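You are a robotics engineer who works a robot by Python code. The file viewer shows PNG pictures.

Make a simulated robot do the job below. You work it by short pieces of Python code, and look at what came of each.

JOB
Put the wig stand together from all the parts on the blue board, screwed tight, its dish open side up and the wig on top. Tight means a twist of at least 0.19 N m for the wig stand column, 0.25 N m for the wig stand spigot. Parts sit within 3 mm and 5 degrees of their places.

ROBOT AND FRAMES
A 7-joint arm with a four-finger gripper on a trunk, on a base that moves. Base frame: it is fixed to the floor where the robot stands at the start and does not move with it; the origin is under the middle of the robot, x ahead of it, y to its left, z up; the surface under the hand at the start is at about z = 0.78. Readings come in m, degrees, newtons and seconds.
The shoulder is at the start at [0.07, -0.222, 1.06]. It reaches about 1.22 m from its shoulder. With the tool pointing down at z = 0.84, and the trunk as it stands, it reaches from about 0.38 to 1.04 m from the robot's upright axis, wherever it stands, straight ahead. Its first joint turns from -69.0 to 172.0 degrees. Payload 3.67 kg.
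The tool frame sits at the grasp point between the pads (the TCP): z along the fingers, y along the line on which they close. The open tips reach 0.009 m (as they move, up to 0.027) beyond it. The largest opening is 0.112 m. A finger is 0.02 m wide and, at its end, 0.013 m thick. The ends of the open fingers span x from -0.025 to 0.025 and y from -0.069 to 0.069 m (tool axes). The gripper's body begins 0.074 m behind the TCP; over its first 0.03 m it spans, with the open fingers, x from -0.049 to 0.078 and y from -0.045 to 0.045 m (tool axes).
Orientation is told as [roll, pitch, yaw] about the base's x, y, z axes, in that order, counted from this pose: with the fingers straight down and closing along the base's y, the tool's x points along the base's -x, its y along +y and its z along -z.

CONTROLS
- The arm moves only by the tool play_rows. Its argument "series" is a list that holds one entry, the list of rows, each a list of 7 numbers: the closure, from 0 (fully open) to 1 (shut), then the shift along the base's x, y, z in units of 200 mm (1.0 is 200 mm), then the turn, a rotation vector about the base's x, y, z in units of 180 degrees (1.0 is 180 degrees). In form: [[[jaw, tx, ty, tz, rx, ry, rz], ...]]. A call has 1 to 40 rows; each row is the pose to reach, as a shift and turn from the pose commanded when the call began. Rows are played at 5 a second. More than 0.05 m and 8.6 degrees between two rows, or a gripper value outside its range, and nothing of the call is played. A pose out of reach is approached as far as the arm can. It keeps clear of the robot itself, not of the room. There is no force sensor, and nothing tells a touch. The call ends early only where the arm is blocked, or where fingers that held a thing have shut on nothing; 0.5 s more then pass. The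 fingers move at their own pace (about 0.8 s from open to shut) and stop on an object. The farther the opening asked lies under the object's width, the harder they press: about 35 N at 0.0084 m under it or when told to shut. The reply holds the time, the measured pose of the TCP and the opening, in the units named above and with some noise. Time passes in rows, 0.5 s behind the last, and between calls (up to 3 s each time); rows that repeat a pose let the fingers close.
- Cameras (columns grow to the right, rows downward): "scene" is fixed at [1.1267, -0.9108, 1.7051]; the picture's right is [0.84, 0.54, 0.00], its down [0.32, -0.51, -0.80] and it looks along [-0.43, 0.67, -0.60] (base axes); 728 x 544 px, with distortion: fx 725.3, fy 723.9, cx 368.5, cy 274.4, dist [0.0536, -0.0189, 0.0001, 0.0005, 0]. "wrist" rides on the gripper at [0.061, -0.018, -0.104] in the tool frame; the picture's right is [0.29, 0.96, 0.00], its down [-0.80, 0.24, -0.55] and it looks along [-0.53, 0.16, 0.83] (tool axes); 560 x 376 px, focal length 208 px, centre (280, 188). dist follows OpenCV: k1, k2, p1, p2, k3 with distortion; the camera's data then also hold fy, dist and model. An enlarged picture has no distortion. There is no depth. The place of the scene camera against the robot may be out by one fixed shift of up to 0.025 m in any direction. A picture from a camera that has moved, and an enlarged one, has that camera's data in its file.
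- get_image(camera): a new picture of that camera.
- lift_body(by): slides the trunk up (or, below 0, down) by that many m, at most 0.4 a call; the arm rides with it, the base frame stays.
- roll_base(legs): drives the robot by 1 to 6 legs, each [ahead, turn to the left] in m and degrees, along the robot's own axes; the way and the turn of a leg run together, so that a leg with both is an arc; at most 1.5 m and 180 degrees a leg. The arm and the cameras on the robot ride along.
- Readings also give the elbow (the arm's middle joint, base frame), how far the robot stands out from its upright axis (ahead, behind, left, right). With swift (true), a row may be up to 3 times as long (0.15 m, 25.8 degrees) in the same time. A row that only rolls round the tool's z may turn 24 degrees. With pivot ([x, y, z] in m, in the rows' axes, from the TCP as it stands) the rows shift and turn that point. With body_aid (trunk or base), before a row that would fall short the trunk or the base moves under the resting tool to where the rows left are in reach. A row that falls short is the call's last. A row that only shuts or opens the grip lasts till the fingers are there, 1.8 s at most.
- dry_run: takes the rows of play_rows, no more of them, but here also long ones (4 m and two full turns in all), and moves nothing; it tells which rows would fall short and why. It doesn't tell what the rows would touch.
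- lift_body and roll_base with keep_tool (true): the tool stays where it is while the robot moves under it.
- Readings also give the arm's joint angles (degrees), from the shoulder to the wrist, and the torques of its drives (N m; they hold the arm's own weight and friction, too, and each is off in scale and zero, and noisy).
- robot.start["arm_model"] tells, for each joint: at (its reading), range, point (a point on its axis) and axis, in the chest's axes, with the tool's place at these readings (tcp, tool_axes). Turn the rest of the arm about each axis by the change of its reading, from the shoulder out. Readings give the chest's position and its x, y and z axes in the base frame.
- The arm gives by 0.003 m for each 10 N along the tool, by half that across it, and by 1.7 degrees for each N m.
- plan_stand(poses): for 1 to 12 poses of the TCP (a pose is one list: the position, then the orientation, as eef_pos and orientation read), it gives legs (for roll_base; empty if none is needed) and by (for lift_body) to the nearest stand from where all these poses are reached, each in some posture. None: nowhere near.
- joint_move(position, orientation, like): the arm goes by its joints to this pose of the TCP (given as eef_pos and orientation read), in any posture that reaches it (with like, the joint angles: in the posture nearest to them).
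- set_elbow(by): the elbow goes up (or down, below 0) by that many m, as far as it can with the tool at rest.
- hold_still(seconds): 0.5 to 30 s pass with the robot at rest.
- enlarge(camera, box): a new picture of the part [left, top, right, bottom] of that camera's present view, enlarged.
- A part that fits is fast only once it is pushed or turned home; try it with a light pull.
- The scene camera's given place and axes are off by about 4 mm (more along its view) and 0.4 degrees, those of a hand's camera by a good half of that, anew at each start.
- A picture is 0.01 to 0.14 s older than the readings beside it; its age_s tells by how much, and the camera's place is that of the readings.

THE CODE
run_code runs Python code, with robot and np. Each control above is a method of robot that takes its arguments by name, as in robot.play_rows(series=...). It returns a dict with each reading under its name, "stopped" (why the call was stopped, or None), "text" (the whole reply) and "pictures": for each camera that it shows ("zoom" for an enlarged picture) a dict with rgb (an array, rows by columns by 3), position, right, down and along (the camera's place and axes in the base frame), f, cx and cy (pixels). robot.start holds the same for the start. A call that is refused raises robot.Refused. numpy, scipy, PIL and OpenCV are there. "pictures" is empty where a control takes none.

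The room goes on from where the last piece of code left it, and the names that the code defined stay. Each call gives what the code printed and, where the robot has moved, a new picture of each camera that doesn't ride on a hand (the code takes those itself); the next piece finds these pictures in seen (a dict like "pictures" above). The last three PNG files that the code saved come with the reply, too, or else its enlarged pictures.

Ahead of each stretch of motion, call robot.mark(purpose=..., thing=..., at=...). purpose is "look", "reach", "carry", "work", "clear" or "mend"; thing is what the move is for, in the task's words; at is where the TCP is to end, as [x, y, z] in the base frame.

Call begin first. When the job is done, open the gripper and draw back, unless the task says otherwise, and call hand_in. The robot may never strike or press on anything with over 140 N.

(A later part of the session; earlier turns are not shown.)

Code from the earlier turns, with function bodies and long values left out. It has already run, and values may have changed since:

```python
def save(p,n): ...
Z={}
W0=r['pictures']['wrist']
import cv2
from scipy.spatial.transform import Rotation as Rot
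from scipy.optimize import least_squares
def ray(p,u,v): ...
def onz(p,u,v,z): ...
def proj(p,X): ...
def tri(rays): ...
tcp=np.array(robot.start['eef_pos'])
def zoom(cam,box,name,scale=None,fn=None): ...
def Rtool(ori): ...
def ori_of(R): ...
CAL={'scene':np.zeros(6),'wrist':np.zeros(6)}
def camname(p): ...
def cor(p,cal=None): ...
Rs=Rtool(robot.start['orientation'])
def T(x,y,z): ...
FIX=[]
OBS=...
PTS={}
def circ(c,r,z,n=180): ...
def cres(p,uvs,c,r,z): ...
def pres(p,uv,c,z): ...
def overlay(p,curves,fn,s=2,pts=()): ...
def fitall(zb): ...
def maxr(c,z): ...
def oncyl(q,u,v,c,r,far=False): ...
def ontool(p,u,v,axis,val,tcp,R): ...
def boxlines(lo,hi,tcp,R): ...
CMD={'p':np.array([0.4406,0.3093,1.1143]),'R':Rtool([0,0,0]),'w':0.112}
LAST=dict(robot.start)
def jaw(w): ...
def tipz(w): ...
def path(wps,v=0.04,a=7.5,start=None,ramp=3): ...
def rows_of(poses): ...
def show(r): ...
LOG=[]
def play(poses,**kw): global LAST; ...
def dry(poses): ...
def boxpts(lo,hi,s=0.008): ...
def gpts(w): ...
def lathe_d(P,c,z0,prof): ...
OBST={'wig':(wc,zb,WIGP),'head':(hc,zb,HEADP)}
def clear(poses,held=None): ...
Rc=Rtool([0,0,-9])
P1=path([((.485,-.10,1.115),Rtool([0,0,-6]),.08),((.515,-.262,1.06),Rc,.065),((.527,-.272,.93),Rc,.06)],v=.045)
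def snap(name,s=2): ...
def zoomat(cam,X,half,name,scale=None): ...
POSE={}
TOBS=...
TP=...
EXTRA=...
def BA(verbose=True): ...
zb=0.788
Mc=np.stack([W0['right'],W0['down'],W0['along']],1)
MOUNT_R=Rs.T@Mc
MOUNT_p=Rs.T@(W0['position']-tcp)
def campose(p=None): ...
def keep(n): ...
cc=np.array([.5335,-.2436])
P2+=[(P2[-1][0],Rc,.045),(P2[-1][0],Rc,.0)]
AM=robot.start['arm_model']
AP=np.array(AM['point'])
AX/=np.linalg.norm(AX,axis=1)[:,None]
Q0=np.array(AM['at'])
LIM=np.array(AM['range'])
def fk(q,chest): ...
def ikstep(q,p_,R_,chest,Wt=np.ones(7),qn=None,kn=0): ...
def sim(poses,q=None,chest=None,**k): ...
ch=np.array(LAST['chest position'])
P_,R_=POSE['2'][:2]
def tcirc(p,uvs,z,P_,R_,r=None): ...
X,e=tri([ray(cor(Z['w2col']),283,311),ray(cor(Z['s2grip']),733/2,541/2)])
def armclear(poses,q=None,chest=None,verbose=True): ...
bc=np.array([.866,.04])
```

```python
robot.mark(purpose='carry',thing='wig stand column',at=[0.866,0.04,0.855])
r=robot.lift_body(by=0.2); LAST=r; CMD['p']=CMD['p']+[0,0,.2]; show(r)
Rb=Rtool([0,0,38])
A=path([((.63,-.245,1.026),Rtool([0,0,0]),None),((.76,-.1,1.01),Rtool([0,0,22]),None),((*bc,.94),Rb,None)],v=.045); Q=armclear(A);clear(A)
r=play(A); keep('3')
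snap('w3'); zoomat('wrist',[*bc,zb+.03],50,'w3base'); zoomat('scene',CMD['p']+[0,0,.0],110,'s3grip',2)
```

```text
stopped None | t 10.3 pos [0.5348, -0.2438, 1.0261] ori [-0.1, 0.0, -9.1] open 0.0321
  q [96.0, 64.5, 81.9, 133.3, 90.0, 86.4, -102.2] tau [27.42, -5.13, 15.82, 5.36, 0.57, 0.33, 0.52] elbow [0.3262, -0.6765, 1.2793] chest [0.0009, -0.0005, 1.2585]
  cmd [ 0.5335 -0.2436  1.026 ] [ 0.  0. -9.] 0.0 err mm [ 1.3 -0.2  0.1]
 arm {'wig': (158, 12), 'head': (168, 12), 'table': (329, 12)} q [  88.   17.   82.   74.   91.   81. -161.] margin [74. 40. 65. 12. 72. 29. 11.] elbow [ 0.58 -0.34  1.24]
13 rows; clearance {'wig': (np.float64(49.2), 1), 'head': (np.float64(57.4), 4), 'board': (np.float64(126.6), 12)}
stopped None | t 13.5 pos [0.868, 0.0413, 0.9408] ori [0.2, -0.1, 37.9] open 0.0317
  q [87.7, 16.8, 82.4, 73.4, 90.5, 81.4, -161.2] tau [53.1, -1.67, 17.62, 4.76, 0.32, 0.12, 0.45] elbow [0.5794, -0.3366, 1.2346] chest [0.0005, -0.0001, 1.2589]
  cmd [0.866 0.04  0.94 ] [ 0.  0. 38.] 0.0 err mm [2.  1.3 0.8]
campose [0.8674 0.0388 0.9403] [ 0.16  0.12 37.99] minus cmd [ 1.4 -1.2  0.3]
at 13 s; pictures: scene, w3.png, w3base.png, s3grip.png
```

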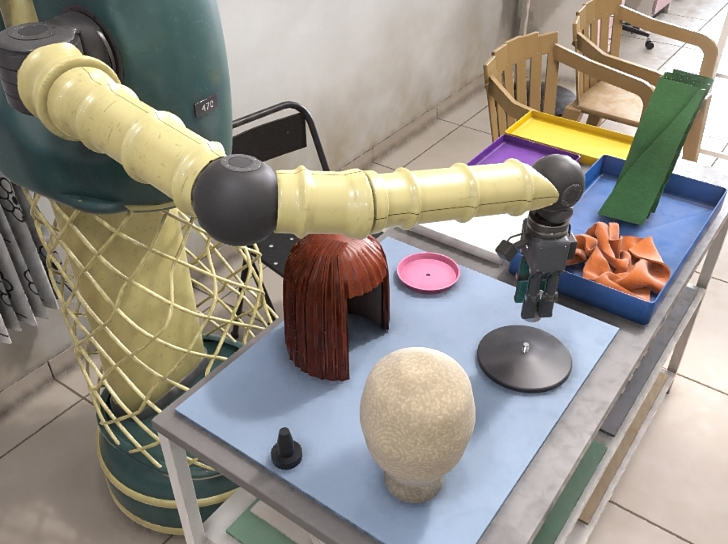

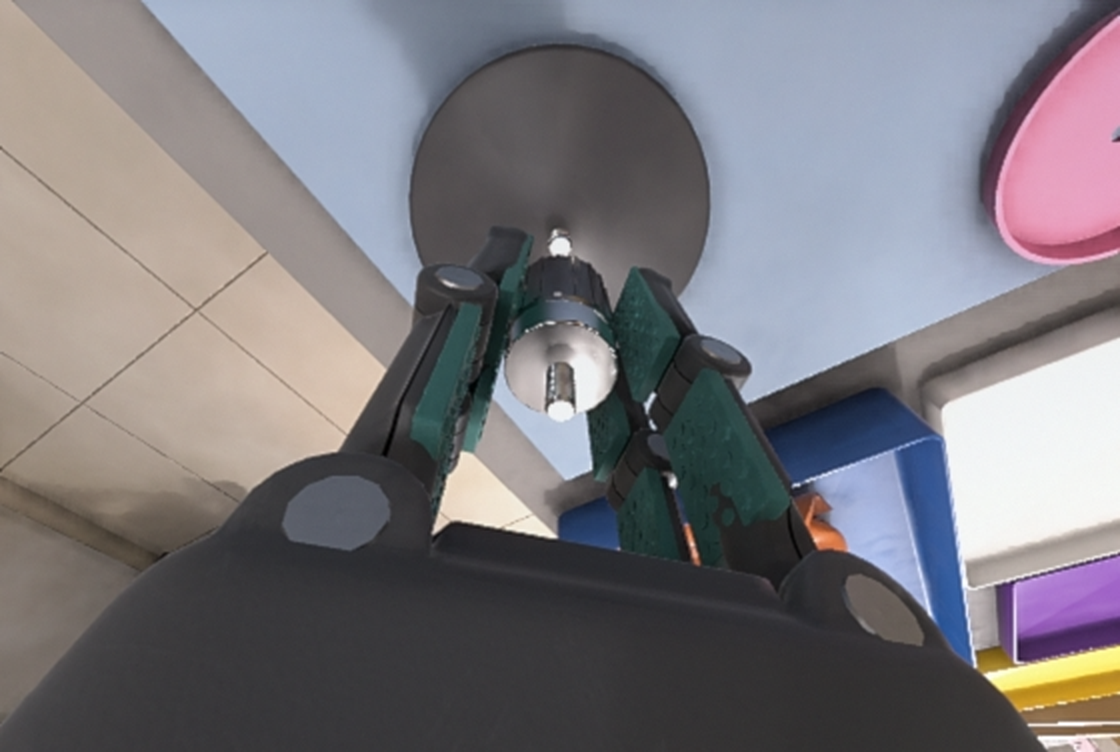

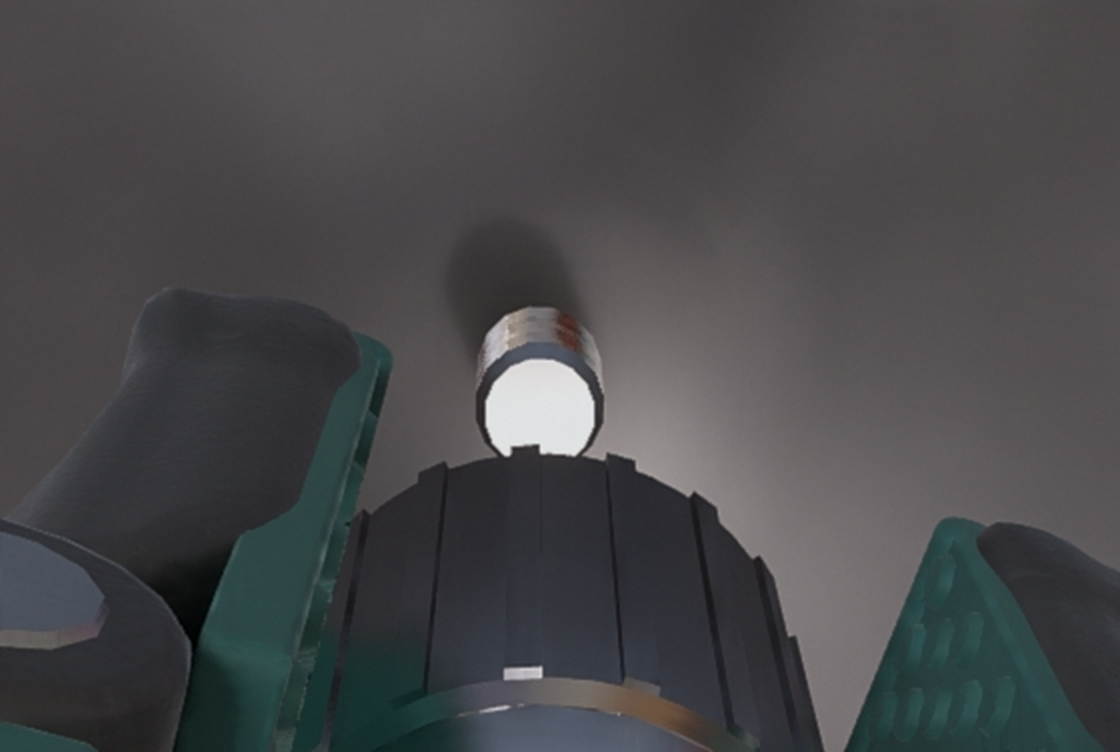

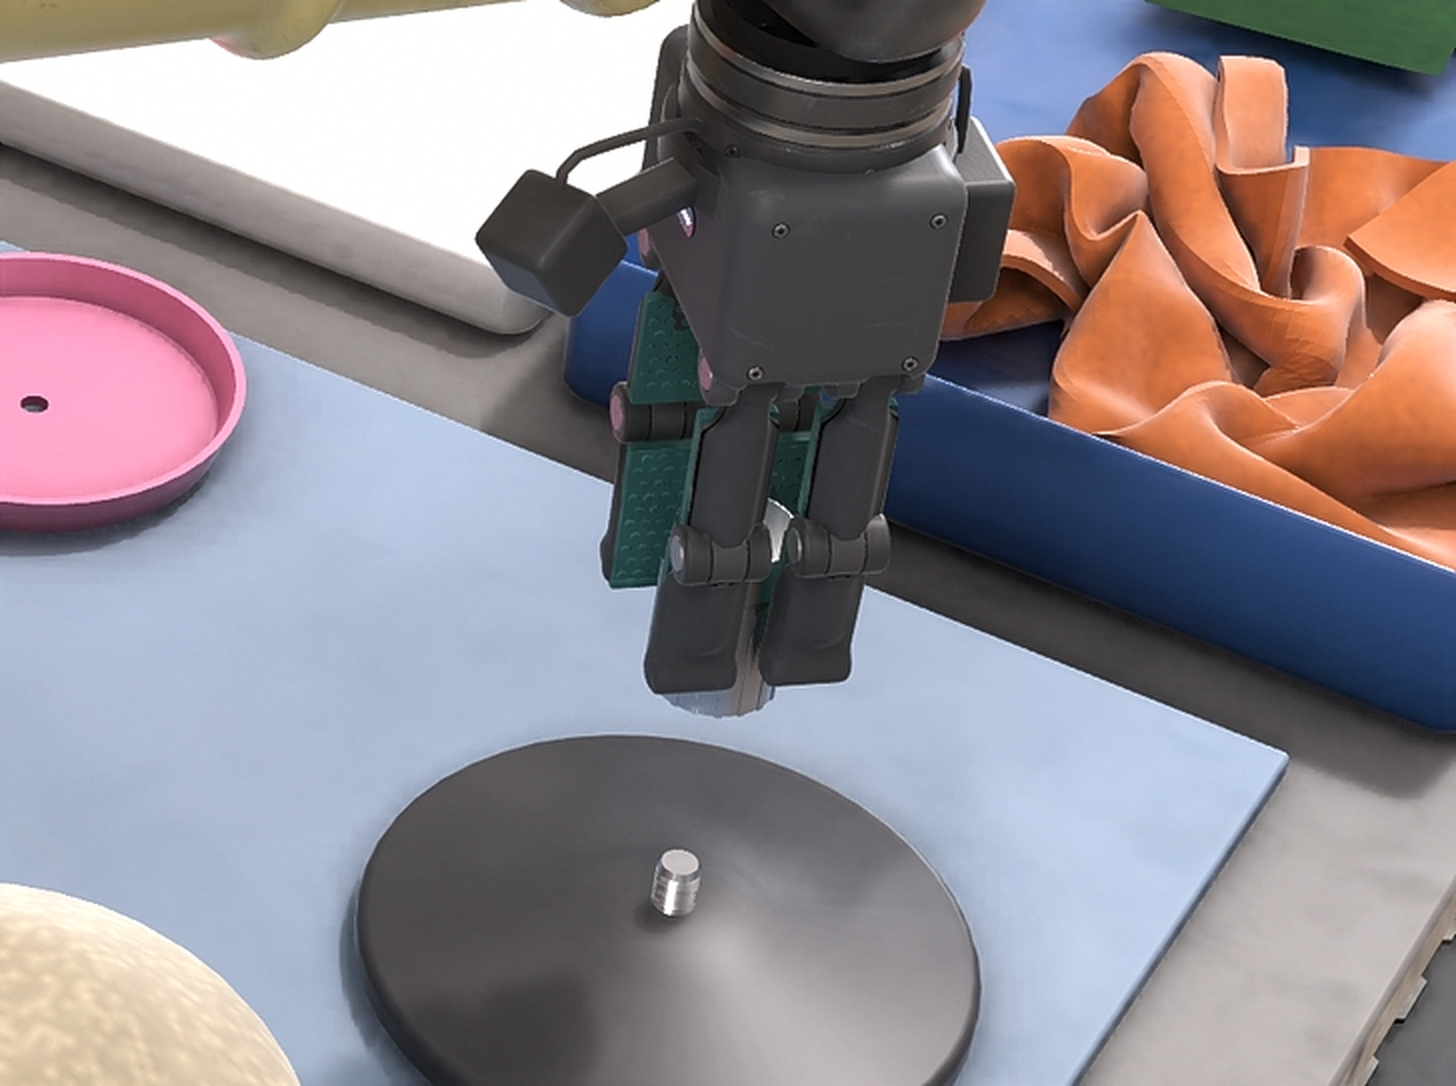

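```python
PC={}  # per-pose corrections (world frame, about the TCP), keyed by pose name
WKEY={}
def wkey(p): return tuple(np.round(p['position'],4))
for k,p in (('0',W0),('1',Z['w1']),('2',Z['w2']),('3',Z['w3'])): WKEY[wkey(p)]=k
READ={'0':(tcp,tcp,Rtool([0,0,0]))}
for k,(r_,c_) in zip('123',LOG): READ[k]=(np.array(r_['eef_pos']),c_['p'],c_['R'])
def keep(n):
    p=robot.get_image(camera='wrist')['pictures']['wrist'];P,R=campose(p); POSE[n]=(P,R,LAST['opening']); WKEY[wkey(p)]=n
    READ[n]=(np.array(LAST['eef_pos']),CMD['p'].copy(),CMD['R']); print('campose',P,ori_of(R).round(2),'minus cmd',((P-CMD['p'])*1e3).round(1))
def pose(k,pc=None):
    c=(PC if pc is None else pc).get(k,np.zeros(6)); return POSE[k][0]+c[:3],Rot.from_rotvec(c[3:]).as_matrix()@POSE[k][1]
def cor(p,cal=None,pc=None):
    cn=camname(p);c=(cal or CAL)[cn]
    M=np.stack([p['right'],p['down'],p['along']],1); o=np.array(p['position'])
    if cn=='wrist' and wkey(p) in WKEY:
        P,R=pose(WKEY[wkey(p)],pc); M=R@MOUNT_R; o=P+R@MOUNT_p
    U,_,Vt=np.linalg.svd(M);M=U@Vt
    q=dict(p); q['position']=o+M@c[:3]
    q['right'],q['down'],q['along']=(M@Rot.from_rotvec(c[3:]).as_matrix()).T
    return q
FIXT=[(p,u,v,Rs.T@(X-tcp),'0',s) for p,u,v,X,s in FIX]
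def BA(verbose=True,only=None):
    names=list(OBS);tn=list(TOBS);ks=list(POSE)
    x0=np.concatenate([CAL['scene'],CAL['wrist']]+[PTS[n] if n in PTS else tri([ray(cor(p),u,v) for p,u,v,s in OBS[n]])[0] for n in names]+[PTS.get(n,TP[n]) for n in tn]+[PC.get(k,np.zeros(6)) for k in ks])
    o2=12+3*len(names+tn)
    def res(x):
        cal={'scene':x[:6],'wrist':x[6:12]};pc={k:x[o2+6*i:o2+6*i+6] for i,k in enumerate(ks)}
        r=[x[:3]/0.013,x[3:6]/np.radians(0.3),x[6:9]/0.0025,x[9:12]/np.radians(0.25)]
        ps={k:pose(k,pc) for k in ks};cache={}
        def C(p):
            if id(p) not in cache: cache[id(p)]=cor(p,cal,pc)
            return cache[id(p)]
        for k in ks: r+= [pc[k][:3]/.0012,pc[k][3:]/np.radians(.12),(ps[k][0]-READ[k][0])/.0007]
        for p,u,v,X,k,s in FIXT: r.append((proj(C(p),ps[k][0]+ps[k][1]@X)[0]-[u,v])/s)
        P={n:x[12+3*i:15+3*i] for i,n in enumerate(names+tn)}
        for n in names:
            for p,u,v,s in OBS[n]: r.append((proj(C(p),P[n])[0]-[u,v])/s)
        for n in tn:
            for p,u,v,k,s in TOBS[n]: r.append((proj(C(p),ps[k][0]+ps[k][1]@P[n])[0]-[u,v])/s)
        for e in EXTRA: r.append(np.atleast_1d(e(P)))
        return np.concatenate(r)
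    s=least_squares(res,x0,x_scale=0.001,max_nfev=8)
    CAL['scene'],CAL['wrist']=s.x[:6],s.x[6:12]
    sd=np.sqrt(np.diag(np.linalg.inv(s.jac.T@s.jac)))
    for i,n in enumerate(names+tn): PTS[n]=s.x[12+3*i:15+3*i]
    for i,k in enumerate(ks): PC[k]=s.x[o2+6*i:o2+6*i+6]
    if verbose:
        print('cost',round(s.cost,1),len(s.fun)-len(x0))
        for k,o in (('scene',0),('wrist',6)): print(k,(s.x[o:o+3]*1e3).round(1),np.degrees(s.x[o+3:o+6]).round(2))
        for i,n in enumerate(names):
            if (n in only if only else (n[0] not in 'tb' or len(n)>2)): print(n,PTS[n],'sd',(sd[12+3*i:15+3*i]*1e3).round(1),[np.round(proj(cor(p),PTS[n])[0]-[u,v],1).tolist() for p,u,v,_ in OBS[n]])
        for n in tn:
            if not only or n in only: print(n,PTS[n],[np.round(proj(cor(p),pose(k)[0]+pose(k)[1]@PTS[n])[0]-[u,v],1).tolist() for p,u,v,k,_ in TOBS[n]])
        for k in ks[-4:]: print('pose',k,pose(k)[0],ori_of(pose(k)[1]).round(2),'-read',((pose(k)[0]-READ[k][0])*1e3).round(1),'-cmd',((pose(k)[0]-READ[k][1])*1e3).round(1))
OBS['basestud']=[(Z['base'],372,207,1.5),(Z['w3base'],540/2,412/2,1.5),(Z['s3grip'],680/2,862/2,1)]
for n,uv in zip(['s1','s2','s3','s4'],[(755,373),(909,364),(781,230),(938,221)]): TOBS[n].append((Z['s3grip'],uv[0]/2,uv[1]/2,'3',1))
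for n in TOBS: TOBS[n]=[(*o[:4],1.) for o in TOBS[n]]
BA()
for k in POSE: print(k,POSE[k][1].T@(POSE[k][0]-READ[k][0]))
p=zoom('wrist',[215,110,345,235],'w3col')
p=zoom('scene',[480,285,580,365],'s3col',2)
```

```text
cost 12.4 77
scene [  8.1  -1.8 -22.3] [-0.39  0.03  0.19]
wrist [ 0.  -2.3  2.1] [-0.12  0.01 -0.09]
dishhole [0.6007 0.1701 0.7924] sd [1.1 1.4 1.3] [[-0.1, 0.0], [0.0, 0.0]]
c1 [0.4507 0.2551 0.7868] sd [1.2 1.4 1.6] [[-0.1, 0.1], [0.1, 0.0]]
colstud [ 0.5341 -0.2446  0.8559] sd [0.6 0.7 0.9] [[0.5, -0.3], [-0.4, -0.3]]
basestud [0.8679 0.0413 0.8276] sd [0.6 0.9 1.2] [[-0.2, 0.2], [-0.1, 0.2], [-0.2, -0.1]]
s1 [ 0.019  -0.0412 -0.0868] [[-0.3, 0.7], [-0.6, -0.5], [0.1, 0.2], [0.2, 0.1]]
s2 [-0.019  -0.0412 -0.0867] [[0.4, -0.3], [-0.2, 0.1], [-0.3, -0.1], [0.3, -0.2]]
s3 [ 0.019  -0.0413 -0.1289] [[0.5, 0.3], [0.2, 0.3], [0.1, -0.2], [-0.2, -0.0]]
s4 [-0.019  -0.0412 -0.1289] [[-0.2, -0.5], [-0.1, 0.3], [0.0, 0.0], [0.3, -0.3]]
pose 1 [ 0.5278 -0.273   0.931 ] [ 0.08  0.02 -9.19] -read [-0.   0.5  0.1] -cmd [ 0.8 -1.   1. ]
pose 0 [0.4405 0.3094 1.1145] [-0.06 -0.04 -0.02] -read [-0.1  0.1  0.2] -cmd [-0.1  0.1  0.2]
pose 2 [ 0.5348 -0.2433  0.8268] [-0.2   0.01 -9.06] -read [-0.3  0.3 -0.2] -cmd [1.3 0.3 0.8]
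pose 3 [0.8677 0.0405 0.9404] [ 0.17  0.07 37.97] -read [-0.3 -0.8 -0.4] -cmd [1.7 0.5 0.4]
1 [ 0.0012  0.0012 -0.0008]
0 [0. 0. 0.]
2 [0.0014 0.0011 0.0007]
3 [ 0.002  -0.0016  0.0005]
at 13 s; pictures: w3col.png, s3col.png
```

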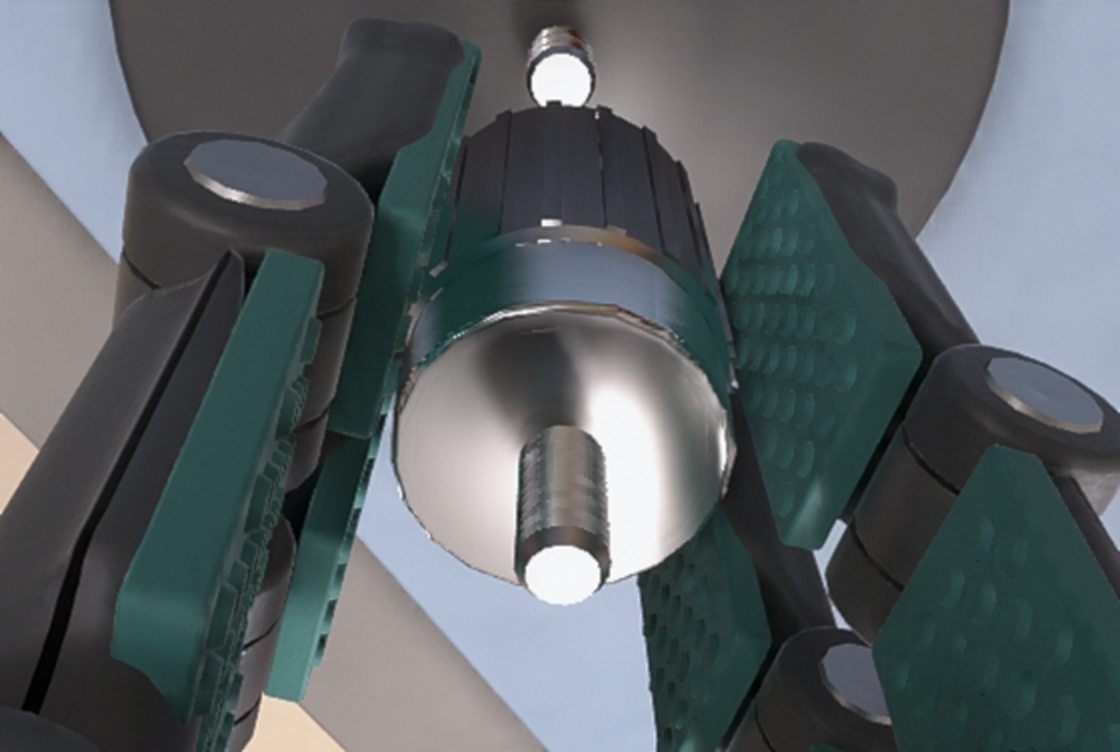

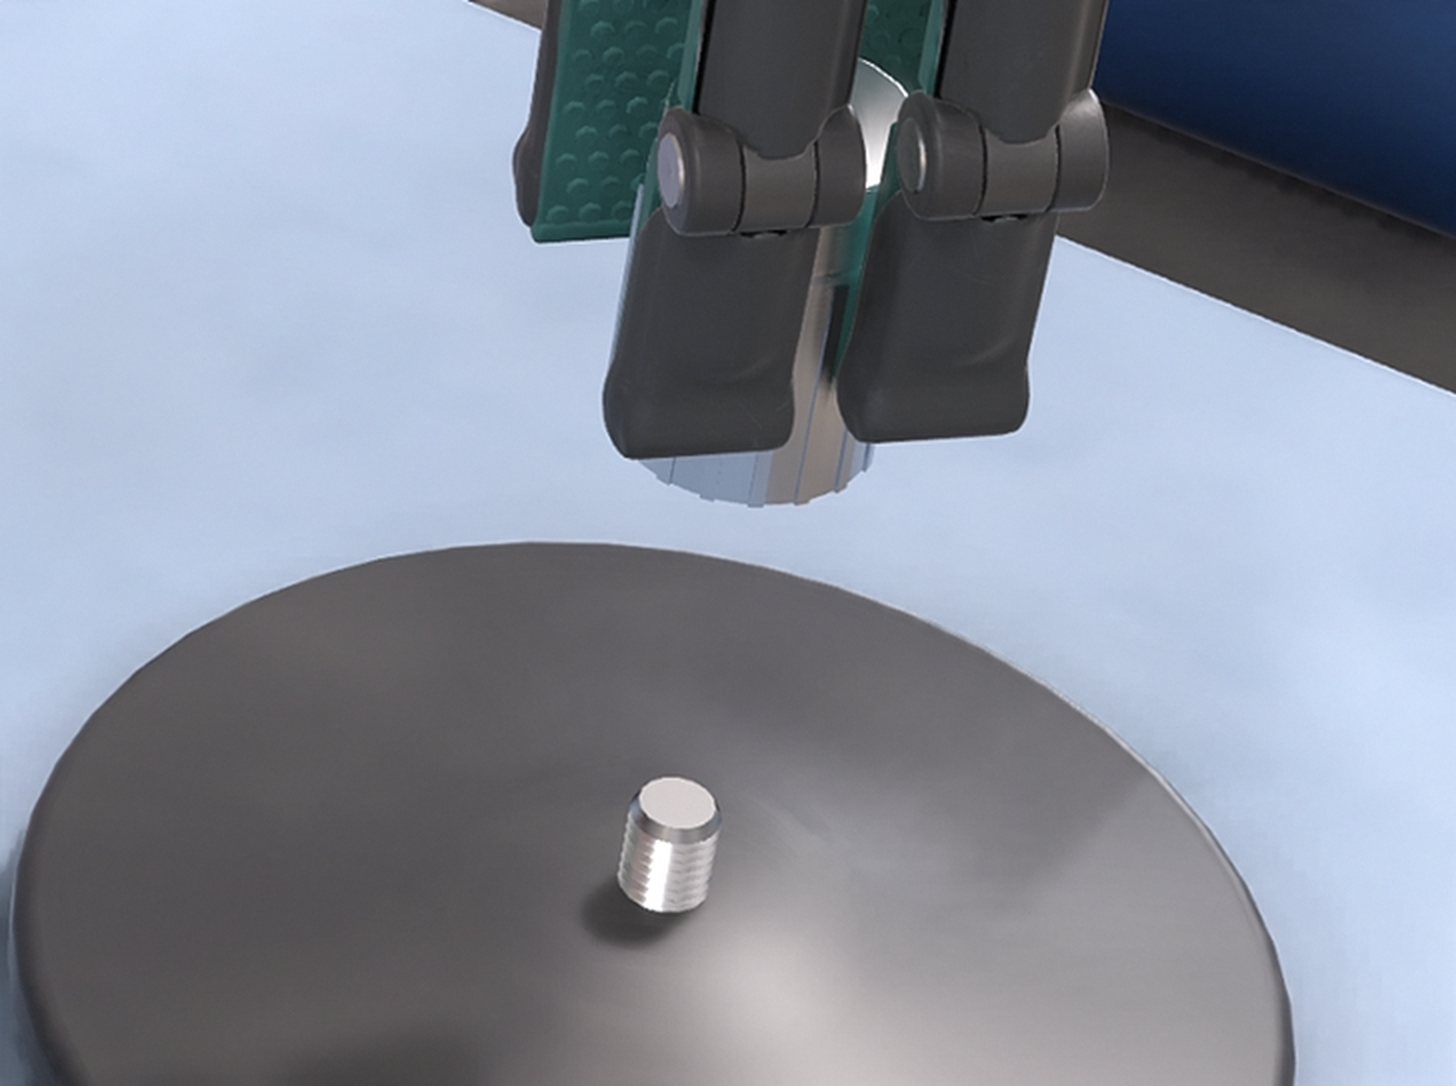

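```python
P_,R_=pose('3')
for z in (.039,.040,.041,.042,.043):
    print(z,'stud',ontool(Z['w3col'],562/2,574/2,2,z-.0665,P_,R_)[:2]*1e3,'top',tcirc(Z['w3col'],np.array([(391,440),(403,505),(450,560),(665,560),(715,512),(735,440),(560,302),(480,320),(655,328)])/2,z-.0485,P_,R_)[0],
     'bot',tcirc(Z['w3base'],np.array([(362,510),(432,466),(525,446),(620,456),(705,498),(765,560),(795,637)])/2,z,P_,R_,.0178)[0],
     'botS',tcirc(Z['s3col'],np.array([(664,483),(707,500),(756,507),(801,503),(841,491),(868,470)])/2,z,P_,R_,.0178)[0])
print('stud in tool',R_.T@(PTS['basestud']-P_))
q=cor(Z['s3col'])
print(oncyl(q,663/2,912/2,PTS['basestud'][:2],.006),[oncyl(q,u/2,v/2,PTS['basestud'][:2],.006)[0][2] for u,v in [(672,841),(670,852),(668,862)]])
G=fitall(.788)
```

```text
0.039 stud [ 4.6161 -1.5232] top [ 3.0607 -1.12   14.8679] bot [ 1.1718 -0.8267 20.    ] botS [ 2.6063 -6.3159 20.    ]
0.04 stud [ 3.8522 -1.2906] top [ 2.4318 -0.9293 15.0324] bot [ 0.9022 -0.701  20.    ] botS [ 2.152  -5.2226 20.    ]
0.041 stud [ 3.0883 -1.0581] top [ 1.8028 -0.7387 15.197 ] bot [ 0.6328 -0.5753 20.    ] botS [ 1.6977 -4.1293 20.    ]
0.042 stud [ 2.3243 -0.8255] top [ 1.1739 -0.548  15.3616] bot [ 0.3637 -0.4497 20.    ] botS [ 1.2434 -3.036  20.    ]
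0.043 stud [ 1.5604 -0.593 ] top [ 0.5449 -0.3573 15.5261] bot [ 0.0949 -0.324  20.    ] botS [ 0.7892 -1.9427 20.    ]
stud in tool [-0.0008  0.0002  0.1128]
(array([0.8702, 0.0357, 0.8135]), np.float64(-67.12882540459178)) [np.float64(0.8263111479233398), np.float64(0.8243263081684672), np.float64(0.8225135452896748)]
col [ 0.5335 -0.2439  0.0175  0.0156  0.0366  0.0494  0.0671] 0.000614172595839426
spig [ 0.6358 -0.3632  0.0242  0.0127  0.0141  0.0079  0.0617] 0.000563233559156117
base [0.8684 0.0403 0.0813 0.0154 0.0267 0.0406 0.0061] 0.0015947984466233994
dish [0.6019 0.1676 0.0656 0.0187 0.0562 0.0574 0.0065 0.0046 0.0625] 0.0012090880340787646
head [ 0.8243 -0.2903  0.0466] 0.0010794741621658263
(392, 512) [ 0.6262 -0.1691  0.788 ]
(360, 516) [ 0.612  -0.1819  0.788 ]
(325, 512) [ 0.5927 -0.1901  0.788 ]
(272, 499) [ 0.5599 -0.1981  0.788 ]
(228, 470) [ 0.5231 -0.1924  0.788 ]
(212, 448) [ 0.5034 -0.1824  0.788 ]
(201, 405) [ 0.4744 -0.1553  0.788 ]
(510, 366) [ 0.619  -0.0218  0.788 ]
(487, 358) [ 0.6026 -0.0231  0.788 ]
(460, 338) [ 0.5777 -0.0158  0.788 ]
(425, 320) [ 0.5489 -0.0128  0.788 ]
(388, 312) [ 0.524  -0.0189  0.788 ]
at 13 s; pictures: none, as the robot has not moved
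```

```python
bc=np.array([.8665,.0406])
A=path([((*bc,.882),None,None)],v=.025)+[(np.array([*bc,z]),Rb,0) for z in (.877,.873,.870,.867,.865)]
r=play(A); keep('4')
p=zoom('wrist',[215,110,345,235],'w4col')
p=zoom('scene',[480,300,580,380],'s4col',2)
```

```text
stopped None | t 15.6 pos [0.8682, 0.0404, 0.8662] ori [0.3, -0.1, 37.9] open 0.0317
  q [83.8, 15.7, 80.0, 71.2, 88.2, 76.8, -161.8] tau [51.2, -0.73, 15.93, 5.07, 0.7, 0.72, 0.24] elbow [0.5761, -0.3294, 1.1983] chest [0.0003, 0.0004, 1.2583]
  cmd [0.8665 0.0406 0.865 ] [ 0.  0. 38.] 0 err mm [ 1.7 -0.2  1.2]
campose [0.8685 0.0407 0.8656] [ 0.18 -0.13 37.96] minus cmd [2.  0.1 0.6]
at 16 s; pictures: scene, w4col.png, s4col.png
```

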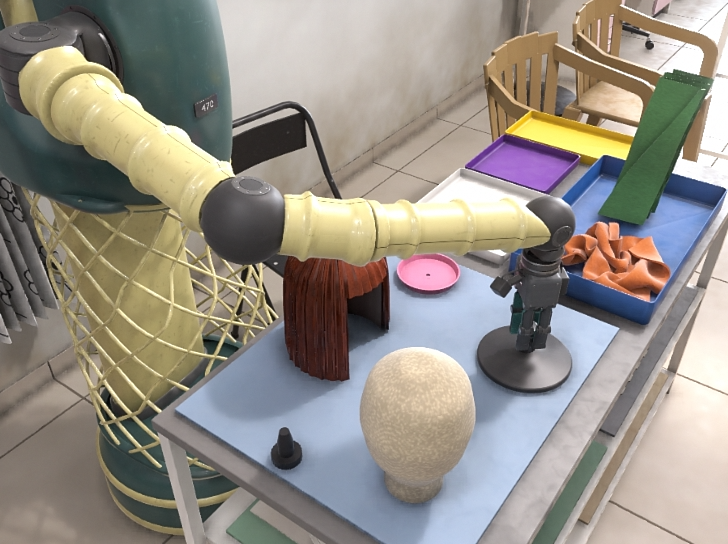

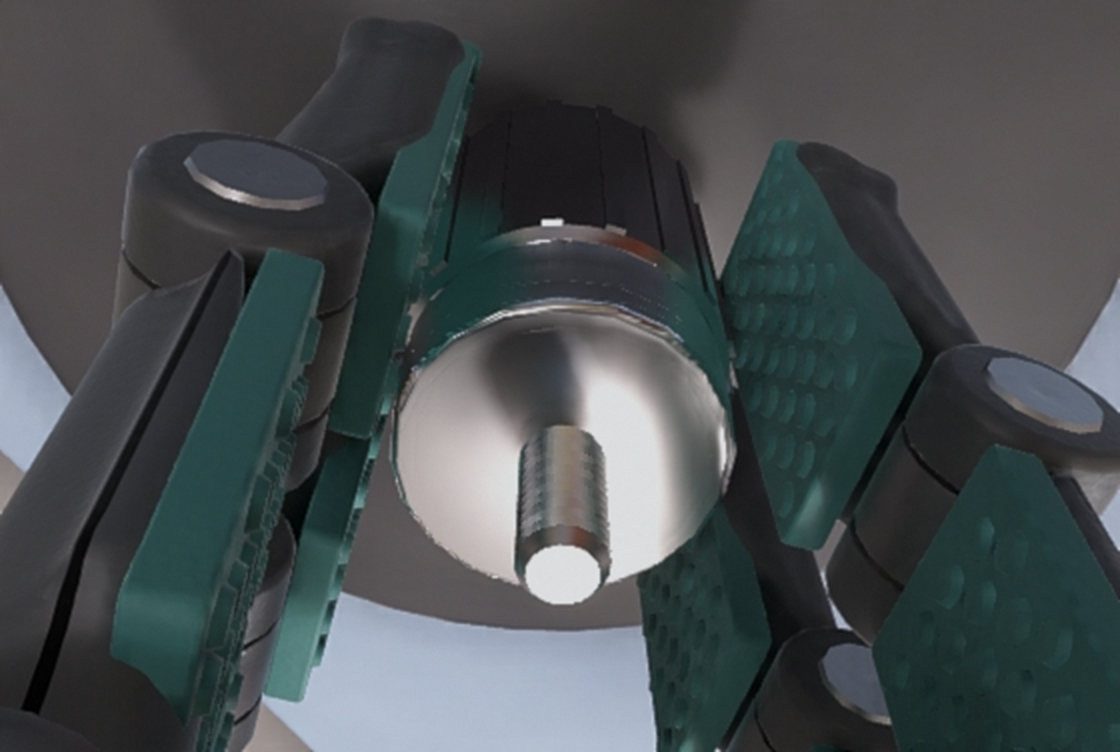

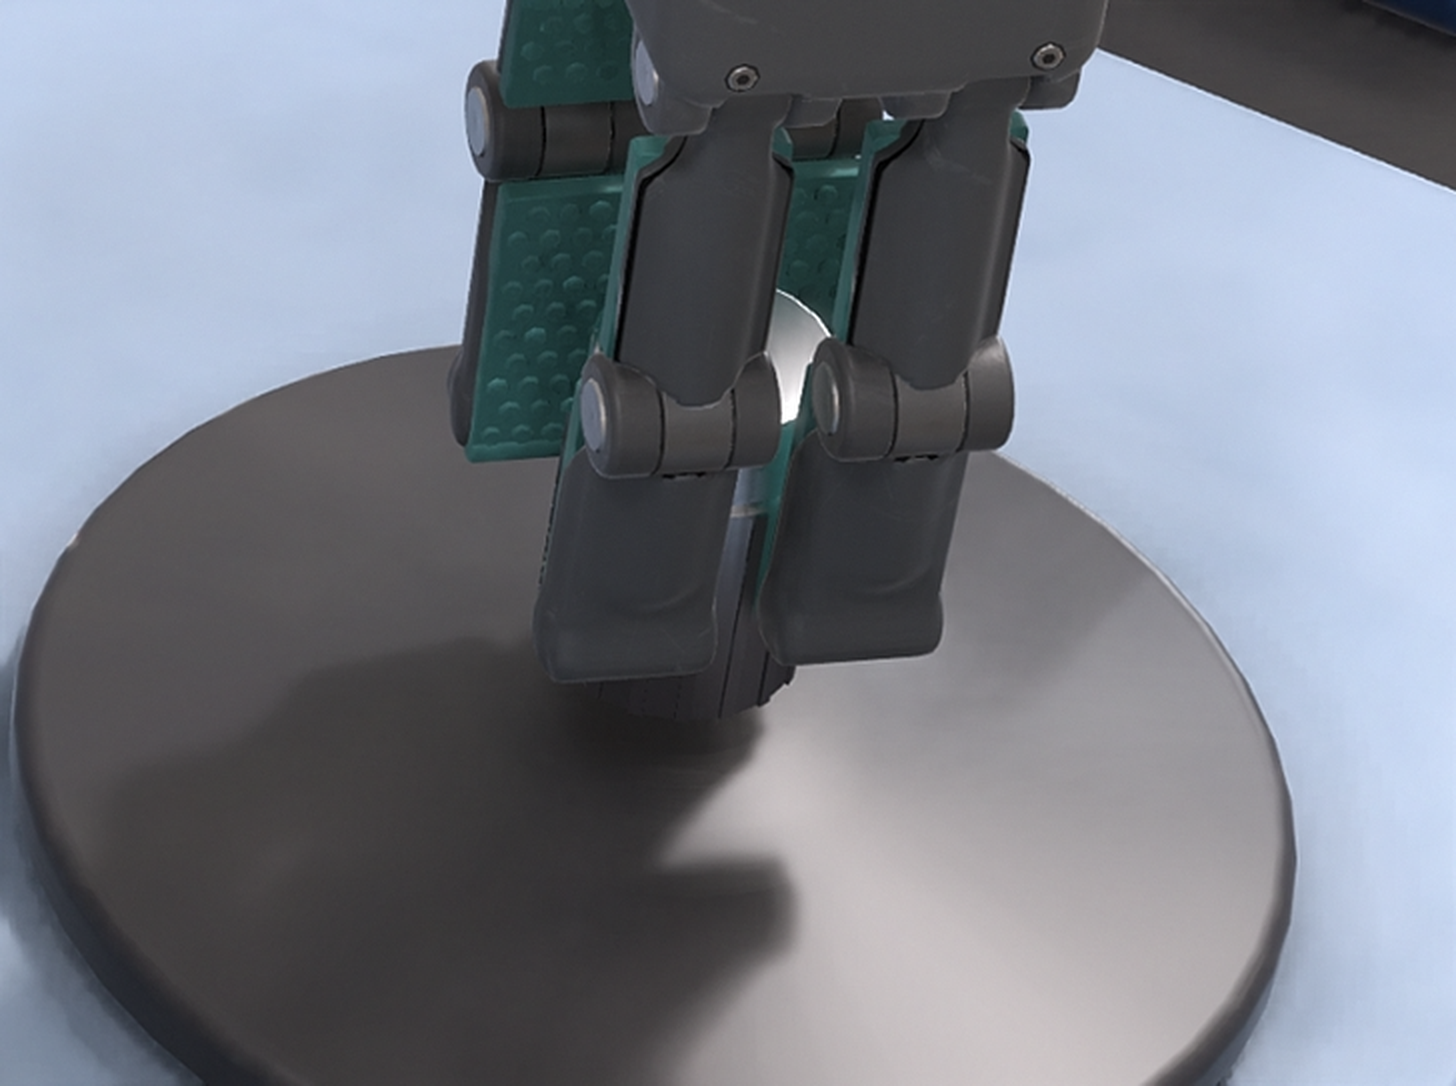

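```python
def screws(p,k,win=14):
    """refine the four body screws near their predicted place"""
    P_,R_=pose(k); out={}
    for n in TOBS: out[n]=(proj(cor(p),P_+R_@PTS[n])[0]*2).round(1)
    return out
print(screws(Z['s4col'],'4'))
r=play([(np.array([*bc,z]),Rb,0) for z in (.863,.861,.8595)]); keep('5')
p=zoom('wrist',[215,110,345,235],'w5col')
p=zoom('scene',[480,300,580,380],'s5col',2)
def shift(a,b,box,m=40):
    x0,y0,x1,y1=box;A_=cv2.cvtColor(a['rgb'],cv2.COLOR_RGB2GRAY).astype(np.float32);B_=cv2.copyMakeBorder(cv2.cvtColor(b['rgb'],cv2.COLOR_RGB2GRAY).astype(np.float32),m,m,m,m,cv2.BORDER_REPLICATE)
    c=cv2.matchTemplate(B_[y0:y1+2*m,x0:x1+2*m],A_[y0:y1,x0:x1],cv2.TM_CCOEFF_NORMED); j,i=np.unravel_index(c.argmax(),c.shape)
    sp=lambda l,c0,r_:0.5*(l-r_)/(l-2*c0+r_)
    try: return np.array([i-m+sp(*c[j,i-1:i+2]),j-m+sp(*c[j-1:j+2,i]),c.max()])
    except Exception: return np.array([i-m,j-m,c.max()])
q=cor(Z['s4col']);ppm=(proj(q,[*bc,.899])-proj(q,[*bc,.9]))[0];print('px/mm',ppm)
print(shift(Z['s4col'],Z['s5col'],(285,160,510,245)),shift(Z['w4col'],Z['w5col'],(250,250,312,310)))
```

```text
{'s1': array([751.8,  93. ]), 's2': array([1056.6,   71.9]), 's3': array([ 798.7, -178.6]), 's4': array([1110.3, -199.5])}
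stopped None | t 16.4 pos [0.8676, 0.0424, 0.8639] ori [0.2, -0.1, 37.9] open 0.0317
  q [83.7, 15.6, 79.9, 70.9, 88.2, 76.6, -161.9] tau [45.55, -1.76, 12.47, 4.75, 0.57, 0.72, 0.37] elbow [0.5758, -0.3299, 1.1957] chest [0.0005, -0.0002, 1.2573]
  cmd [0.8665 0.0406 0.8595] [ 0.  0. 38.] 0 err mm [1.1 1.8 4.4]
campose [0.8676 0.0417 0.8648] [ 0.16 -0.16 37.92] minus cmd [1.1 1.1 5.3]
px/mm [-0.5187  2.9722]
[-0.3577  7.2338  0.9739] [0.6761 1.2443 0.983 ]
at 16 s; pictures: scene, w5col.png, s5col.png
```

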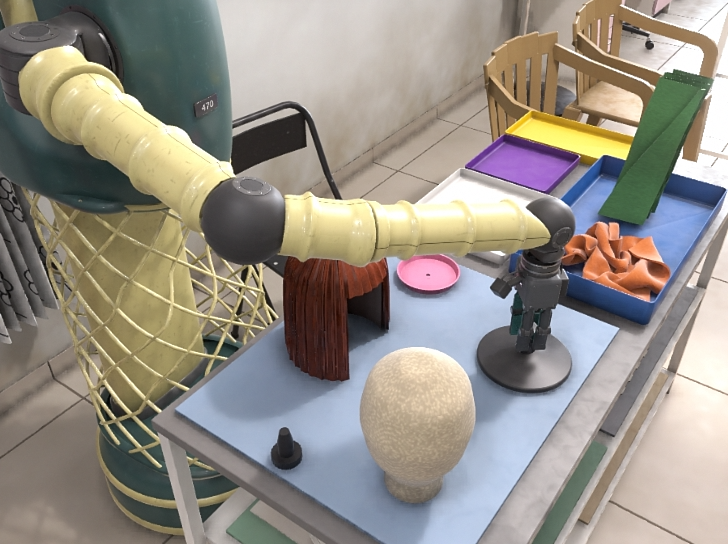

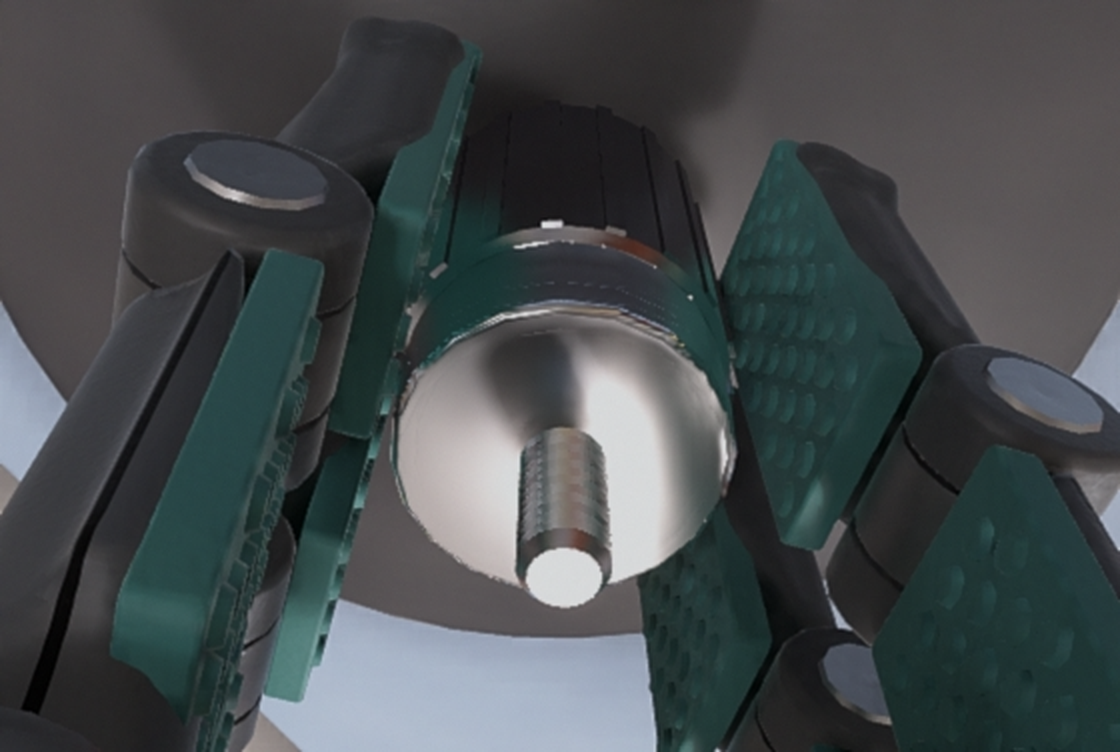

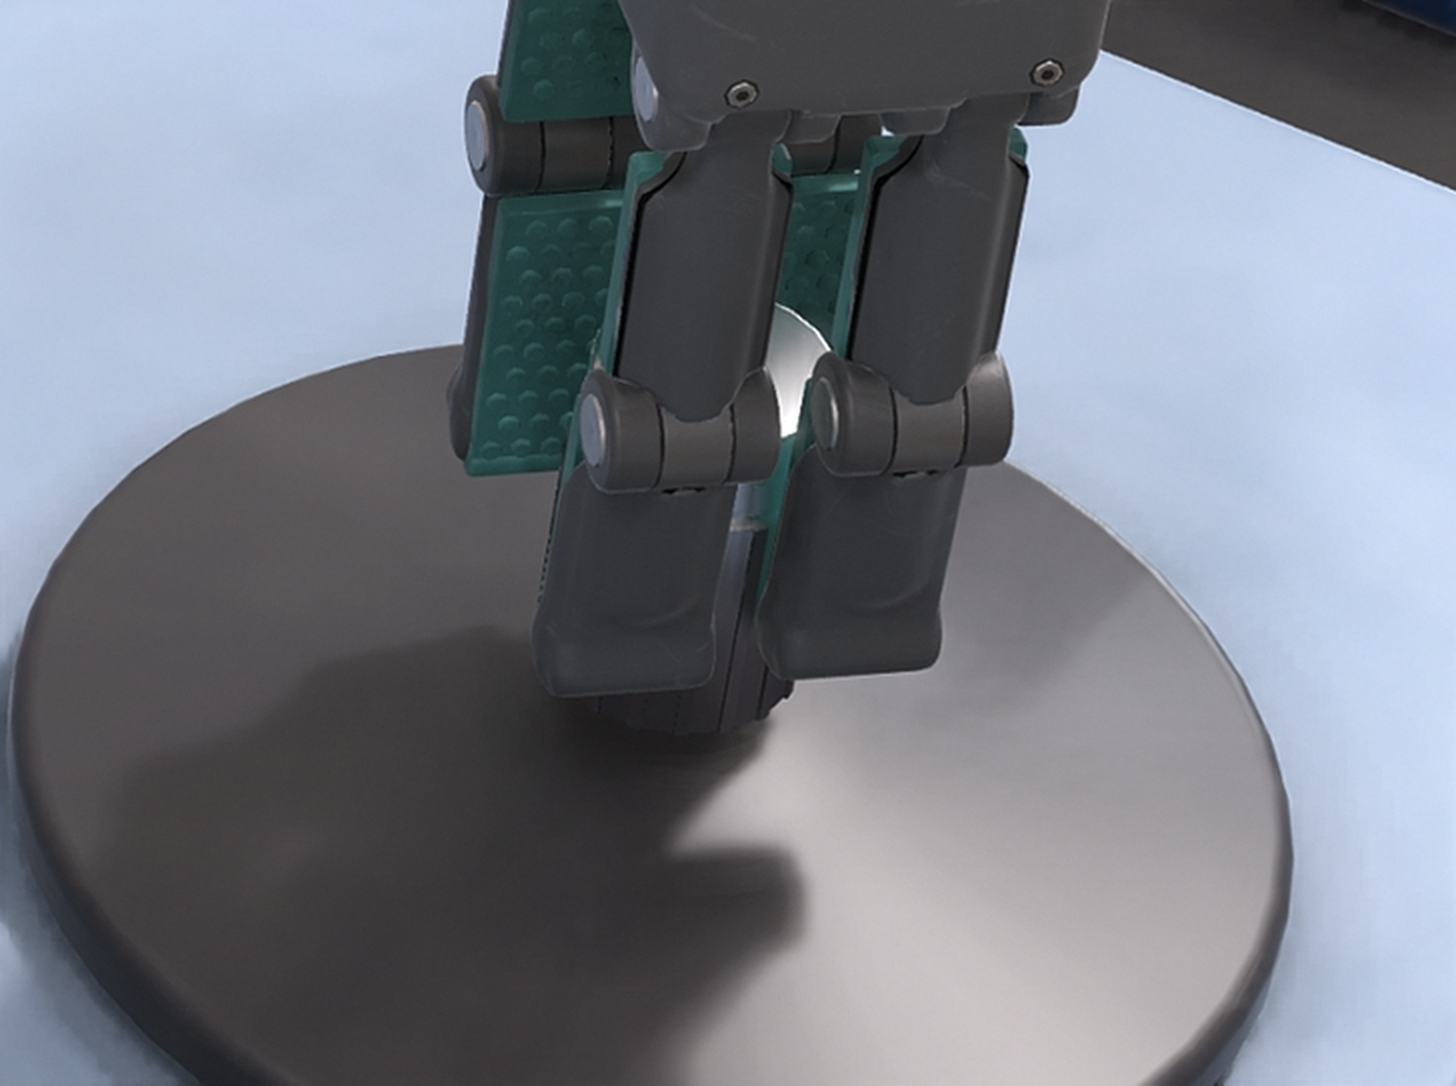

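```python
YAW=38.
def roll(to,z=None,w=None,step=22,xy=None,ramp=2):
    global YAW
    n=1
    while True:
        k=np.arange(n); sp=np.minimum(1,np.minimum(k+1,n-k)/ramp)
        if sp.sum()*step>=abs(to-YAW): break
        n+=1
    f=np.cumsum(sp)/sp.sum(); p0=CMD['p'].copy(); p1=p0.copy()
    if z is not None: p1[2]=z
    if xy is not None: p1[:2]=xy
    out=[(p0+(p1-p0)*a,Rtool([0,0,YAW+(to-YAW)*a]),CMD['w'] if w is None else w) for a in f]; YAW=to
    return out
robot.mark(purpose='work',thing='wig stand column',at=[0.8665,0.0406,0.857])
r=play(roll(-287,z=.8595,step=20)); keep('6')
p=zoom('wrist',[215,110,345,235],'w6col')
p=zoom('scene',[480,300,580,380],'s6col',2)
```

```text
stopped None | t 20.4 pos [0.8669, 0.041, 0.862] ori [0.2, -0.3, 72.9] open 0.0317
  q [78.8, 16.0, 88.0, 70.8, 81.7, 81.6, 162.7] tau [46.92, -1.32, 14.65, 6.7, 0.75, 1.05, 0.63] elbow [0.5695, -0.3278, 1.1603] chest [0.0009, -0.0012, 1.2602]
  cmd [0.8665 0.0406 0.8595] [ 0.  0. 73.] 0 err mm [0.4 0.4 2.5]
campose [0.8671 0.0398 0.8632] [ 0.09 -0.22 72.83] minus cmd [ 0.6 -0.8  3.7]
at 20 s; pictures: scene, w6col.png, s6col.png
```

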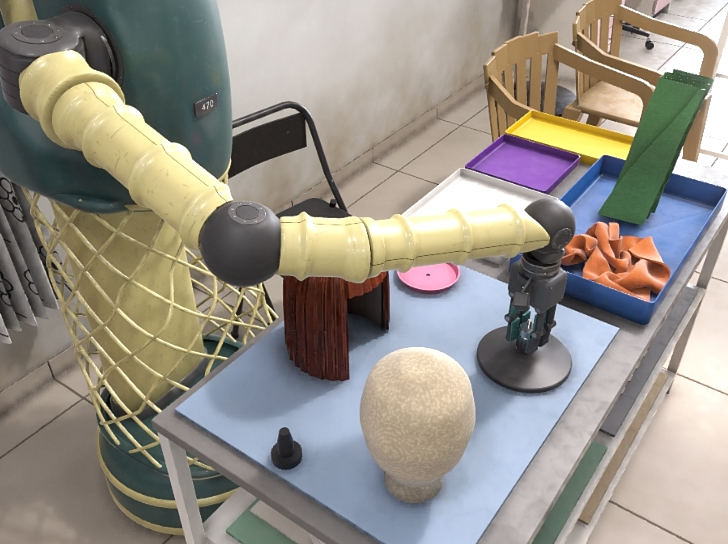

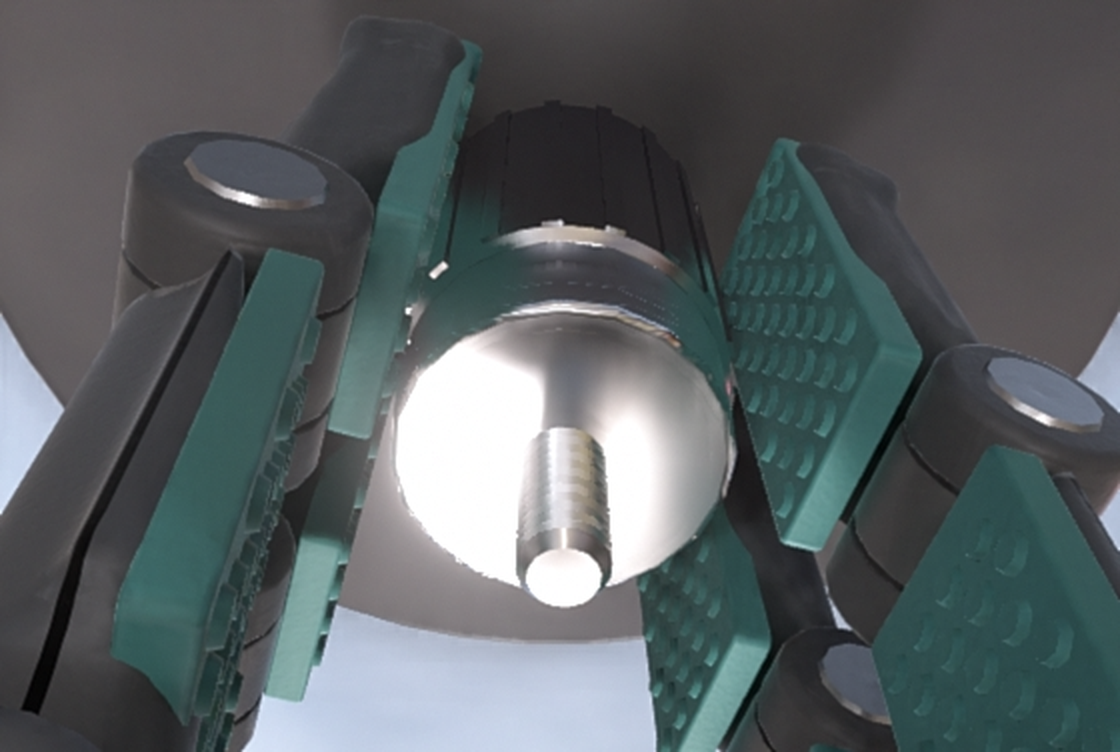

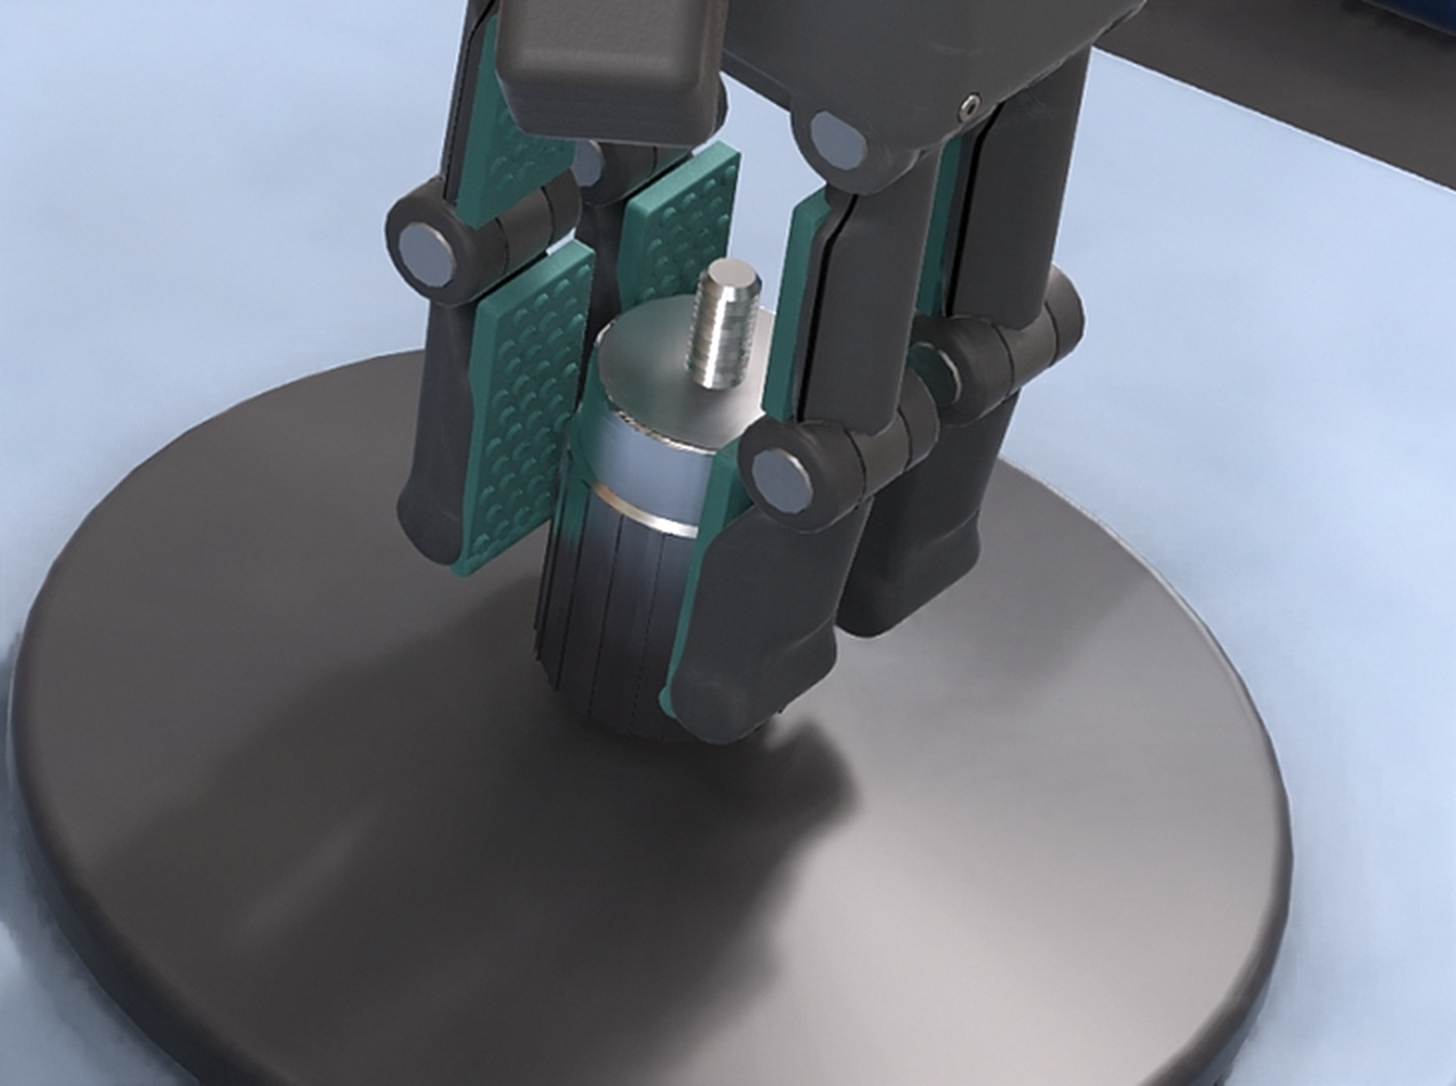

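```python
def onaxis(p,u,v,c):
    o,d=ray(cor(p),u,v); t=(c-o[:2])@d[:2]/(d[:2]@d[:2]); return o+t*d
print(onaxis(Z['s6col'],733/2,273/2,PTS['basestud'][:2]))
def grip(w,n=1): return [(CMD['p'].copy(),CMD['R'],w)]*n
def seq(*fs):
    """chain pose generators that read CMD"""
    sv=dict(CMD);out=[]
    for f in fs:
        out+=f(); CMD['p'],CMD['R'],CMD['w']=np.array(out[-1][0]),out[-1][1],out[-1][2]
    CMD.update(sv); return out
r=play(seq(lambda:grip(.052),lambda:roll(38,step=23)))
print(shift(Z['s6col'],zoom('scene',[480,300,580,380],'s7col',2),(560,330,700,520)))
```

```text
[0.8676 0.0412 0.885 ]
stopped None | t 24.5 pos [0.8678, 0.0409, 0.8602] ori [0.3, -0.1, 38.1] open 0.0523
  q [83.3, 15.6, 80.0, 70.8, 87.9, 76.6, -162.2] tau [52.58, -3.35, 17.26, 6.33, 0.6, 0.14, 0.44] elbow [0.5742, -0.3247, 1.196] chest [0.0009, -0.0013, 1.2602]
  cmd [0.8665 0.0406 0.8595] [ 0.  0. 38.] 0.052 err mm [1.3 0.3 0.7]
[-0.0172  0.0334  0.9992]
at 24 s; pictures: scene, s7col.png
```

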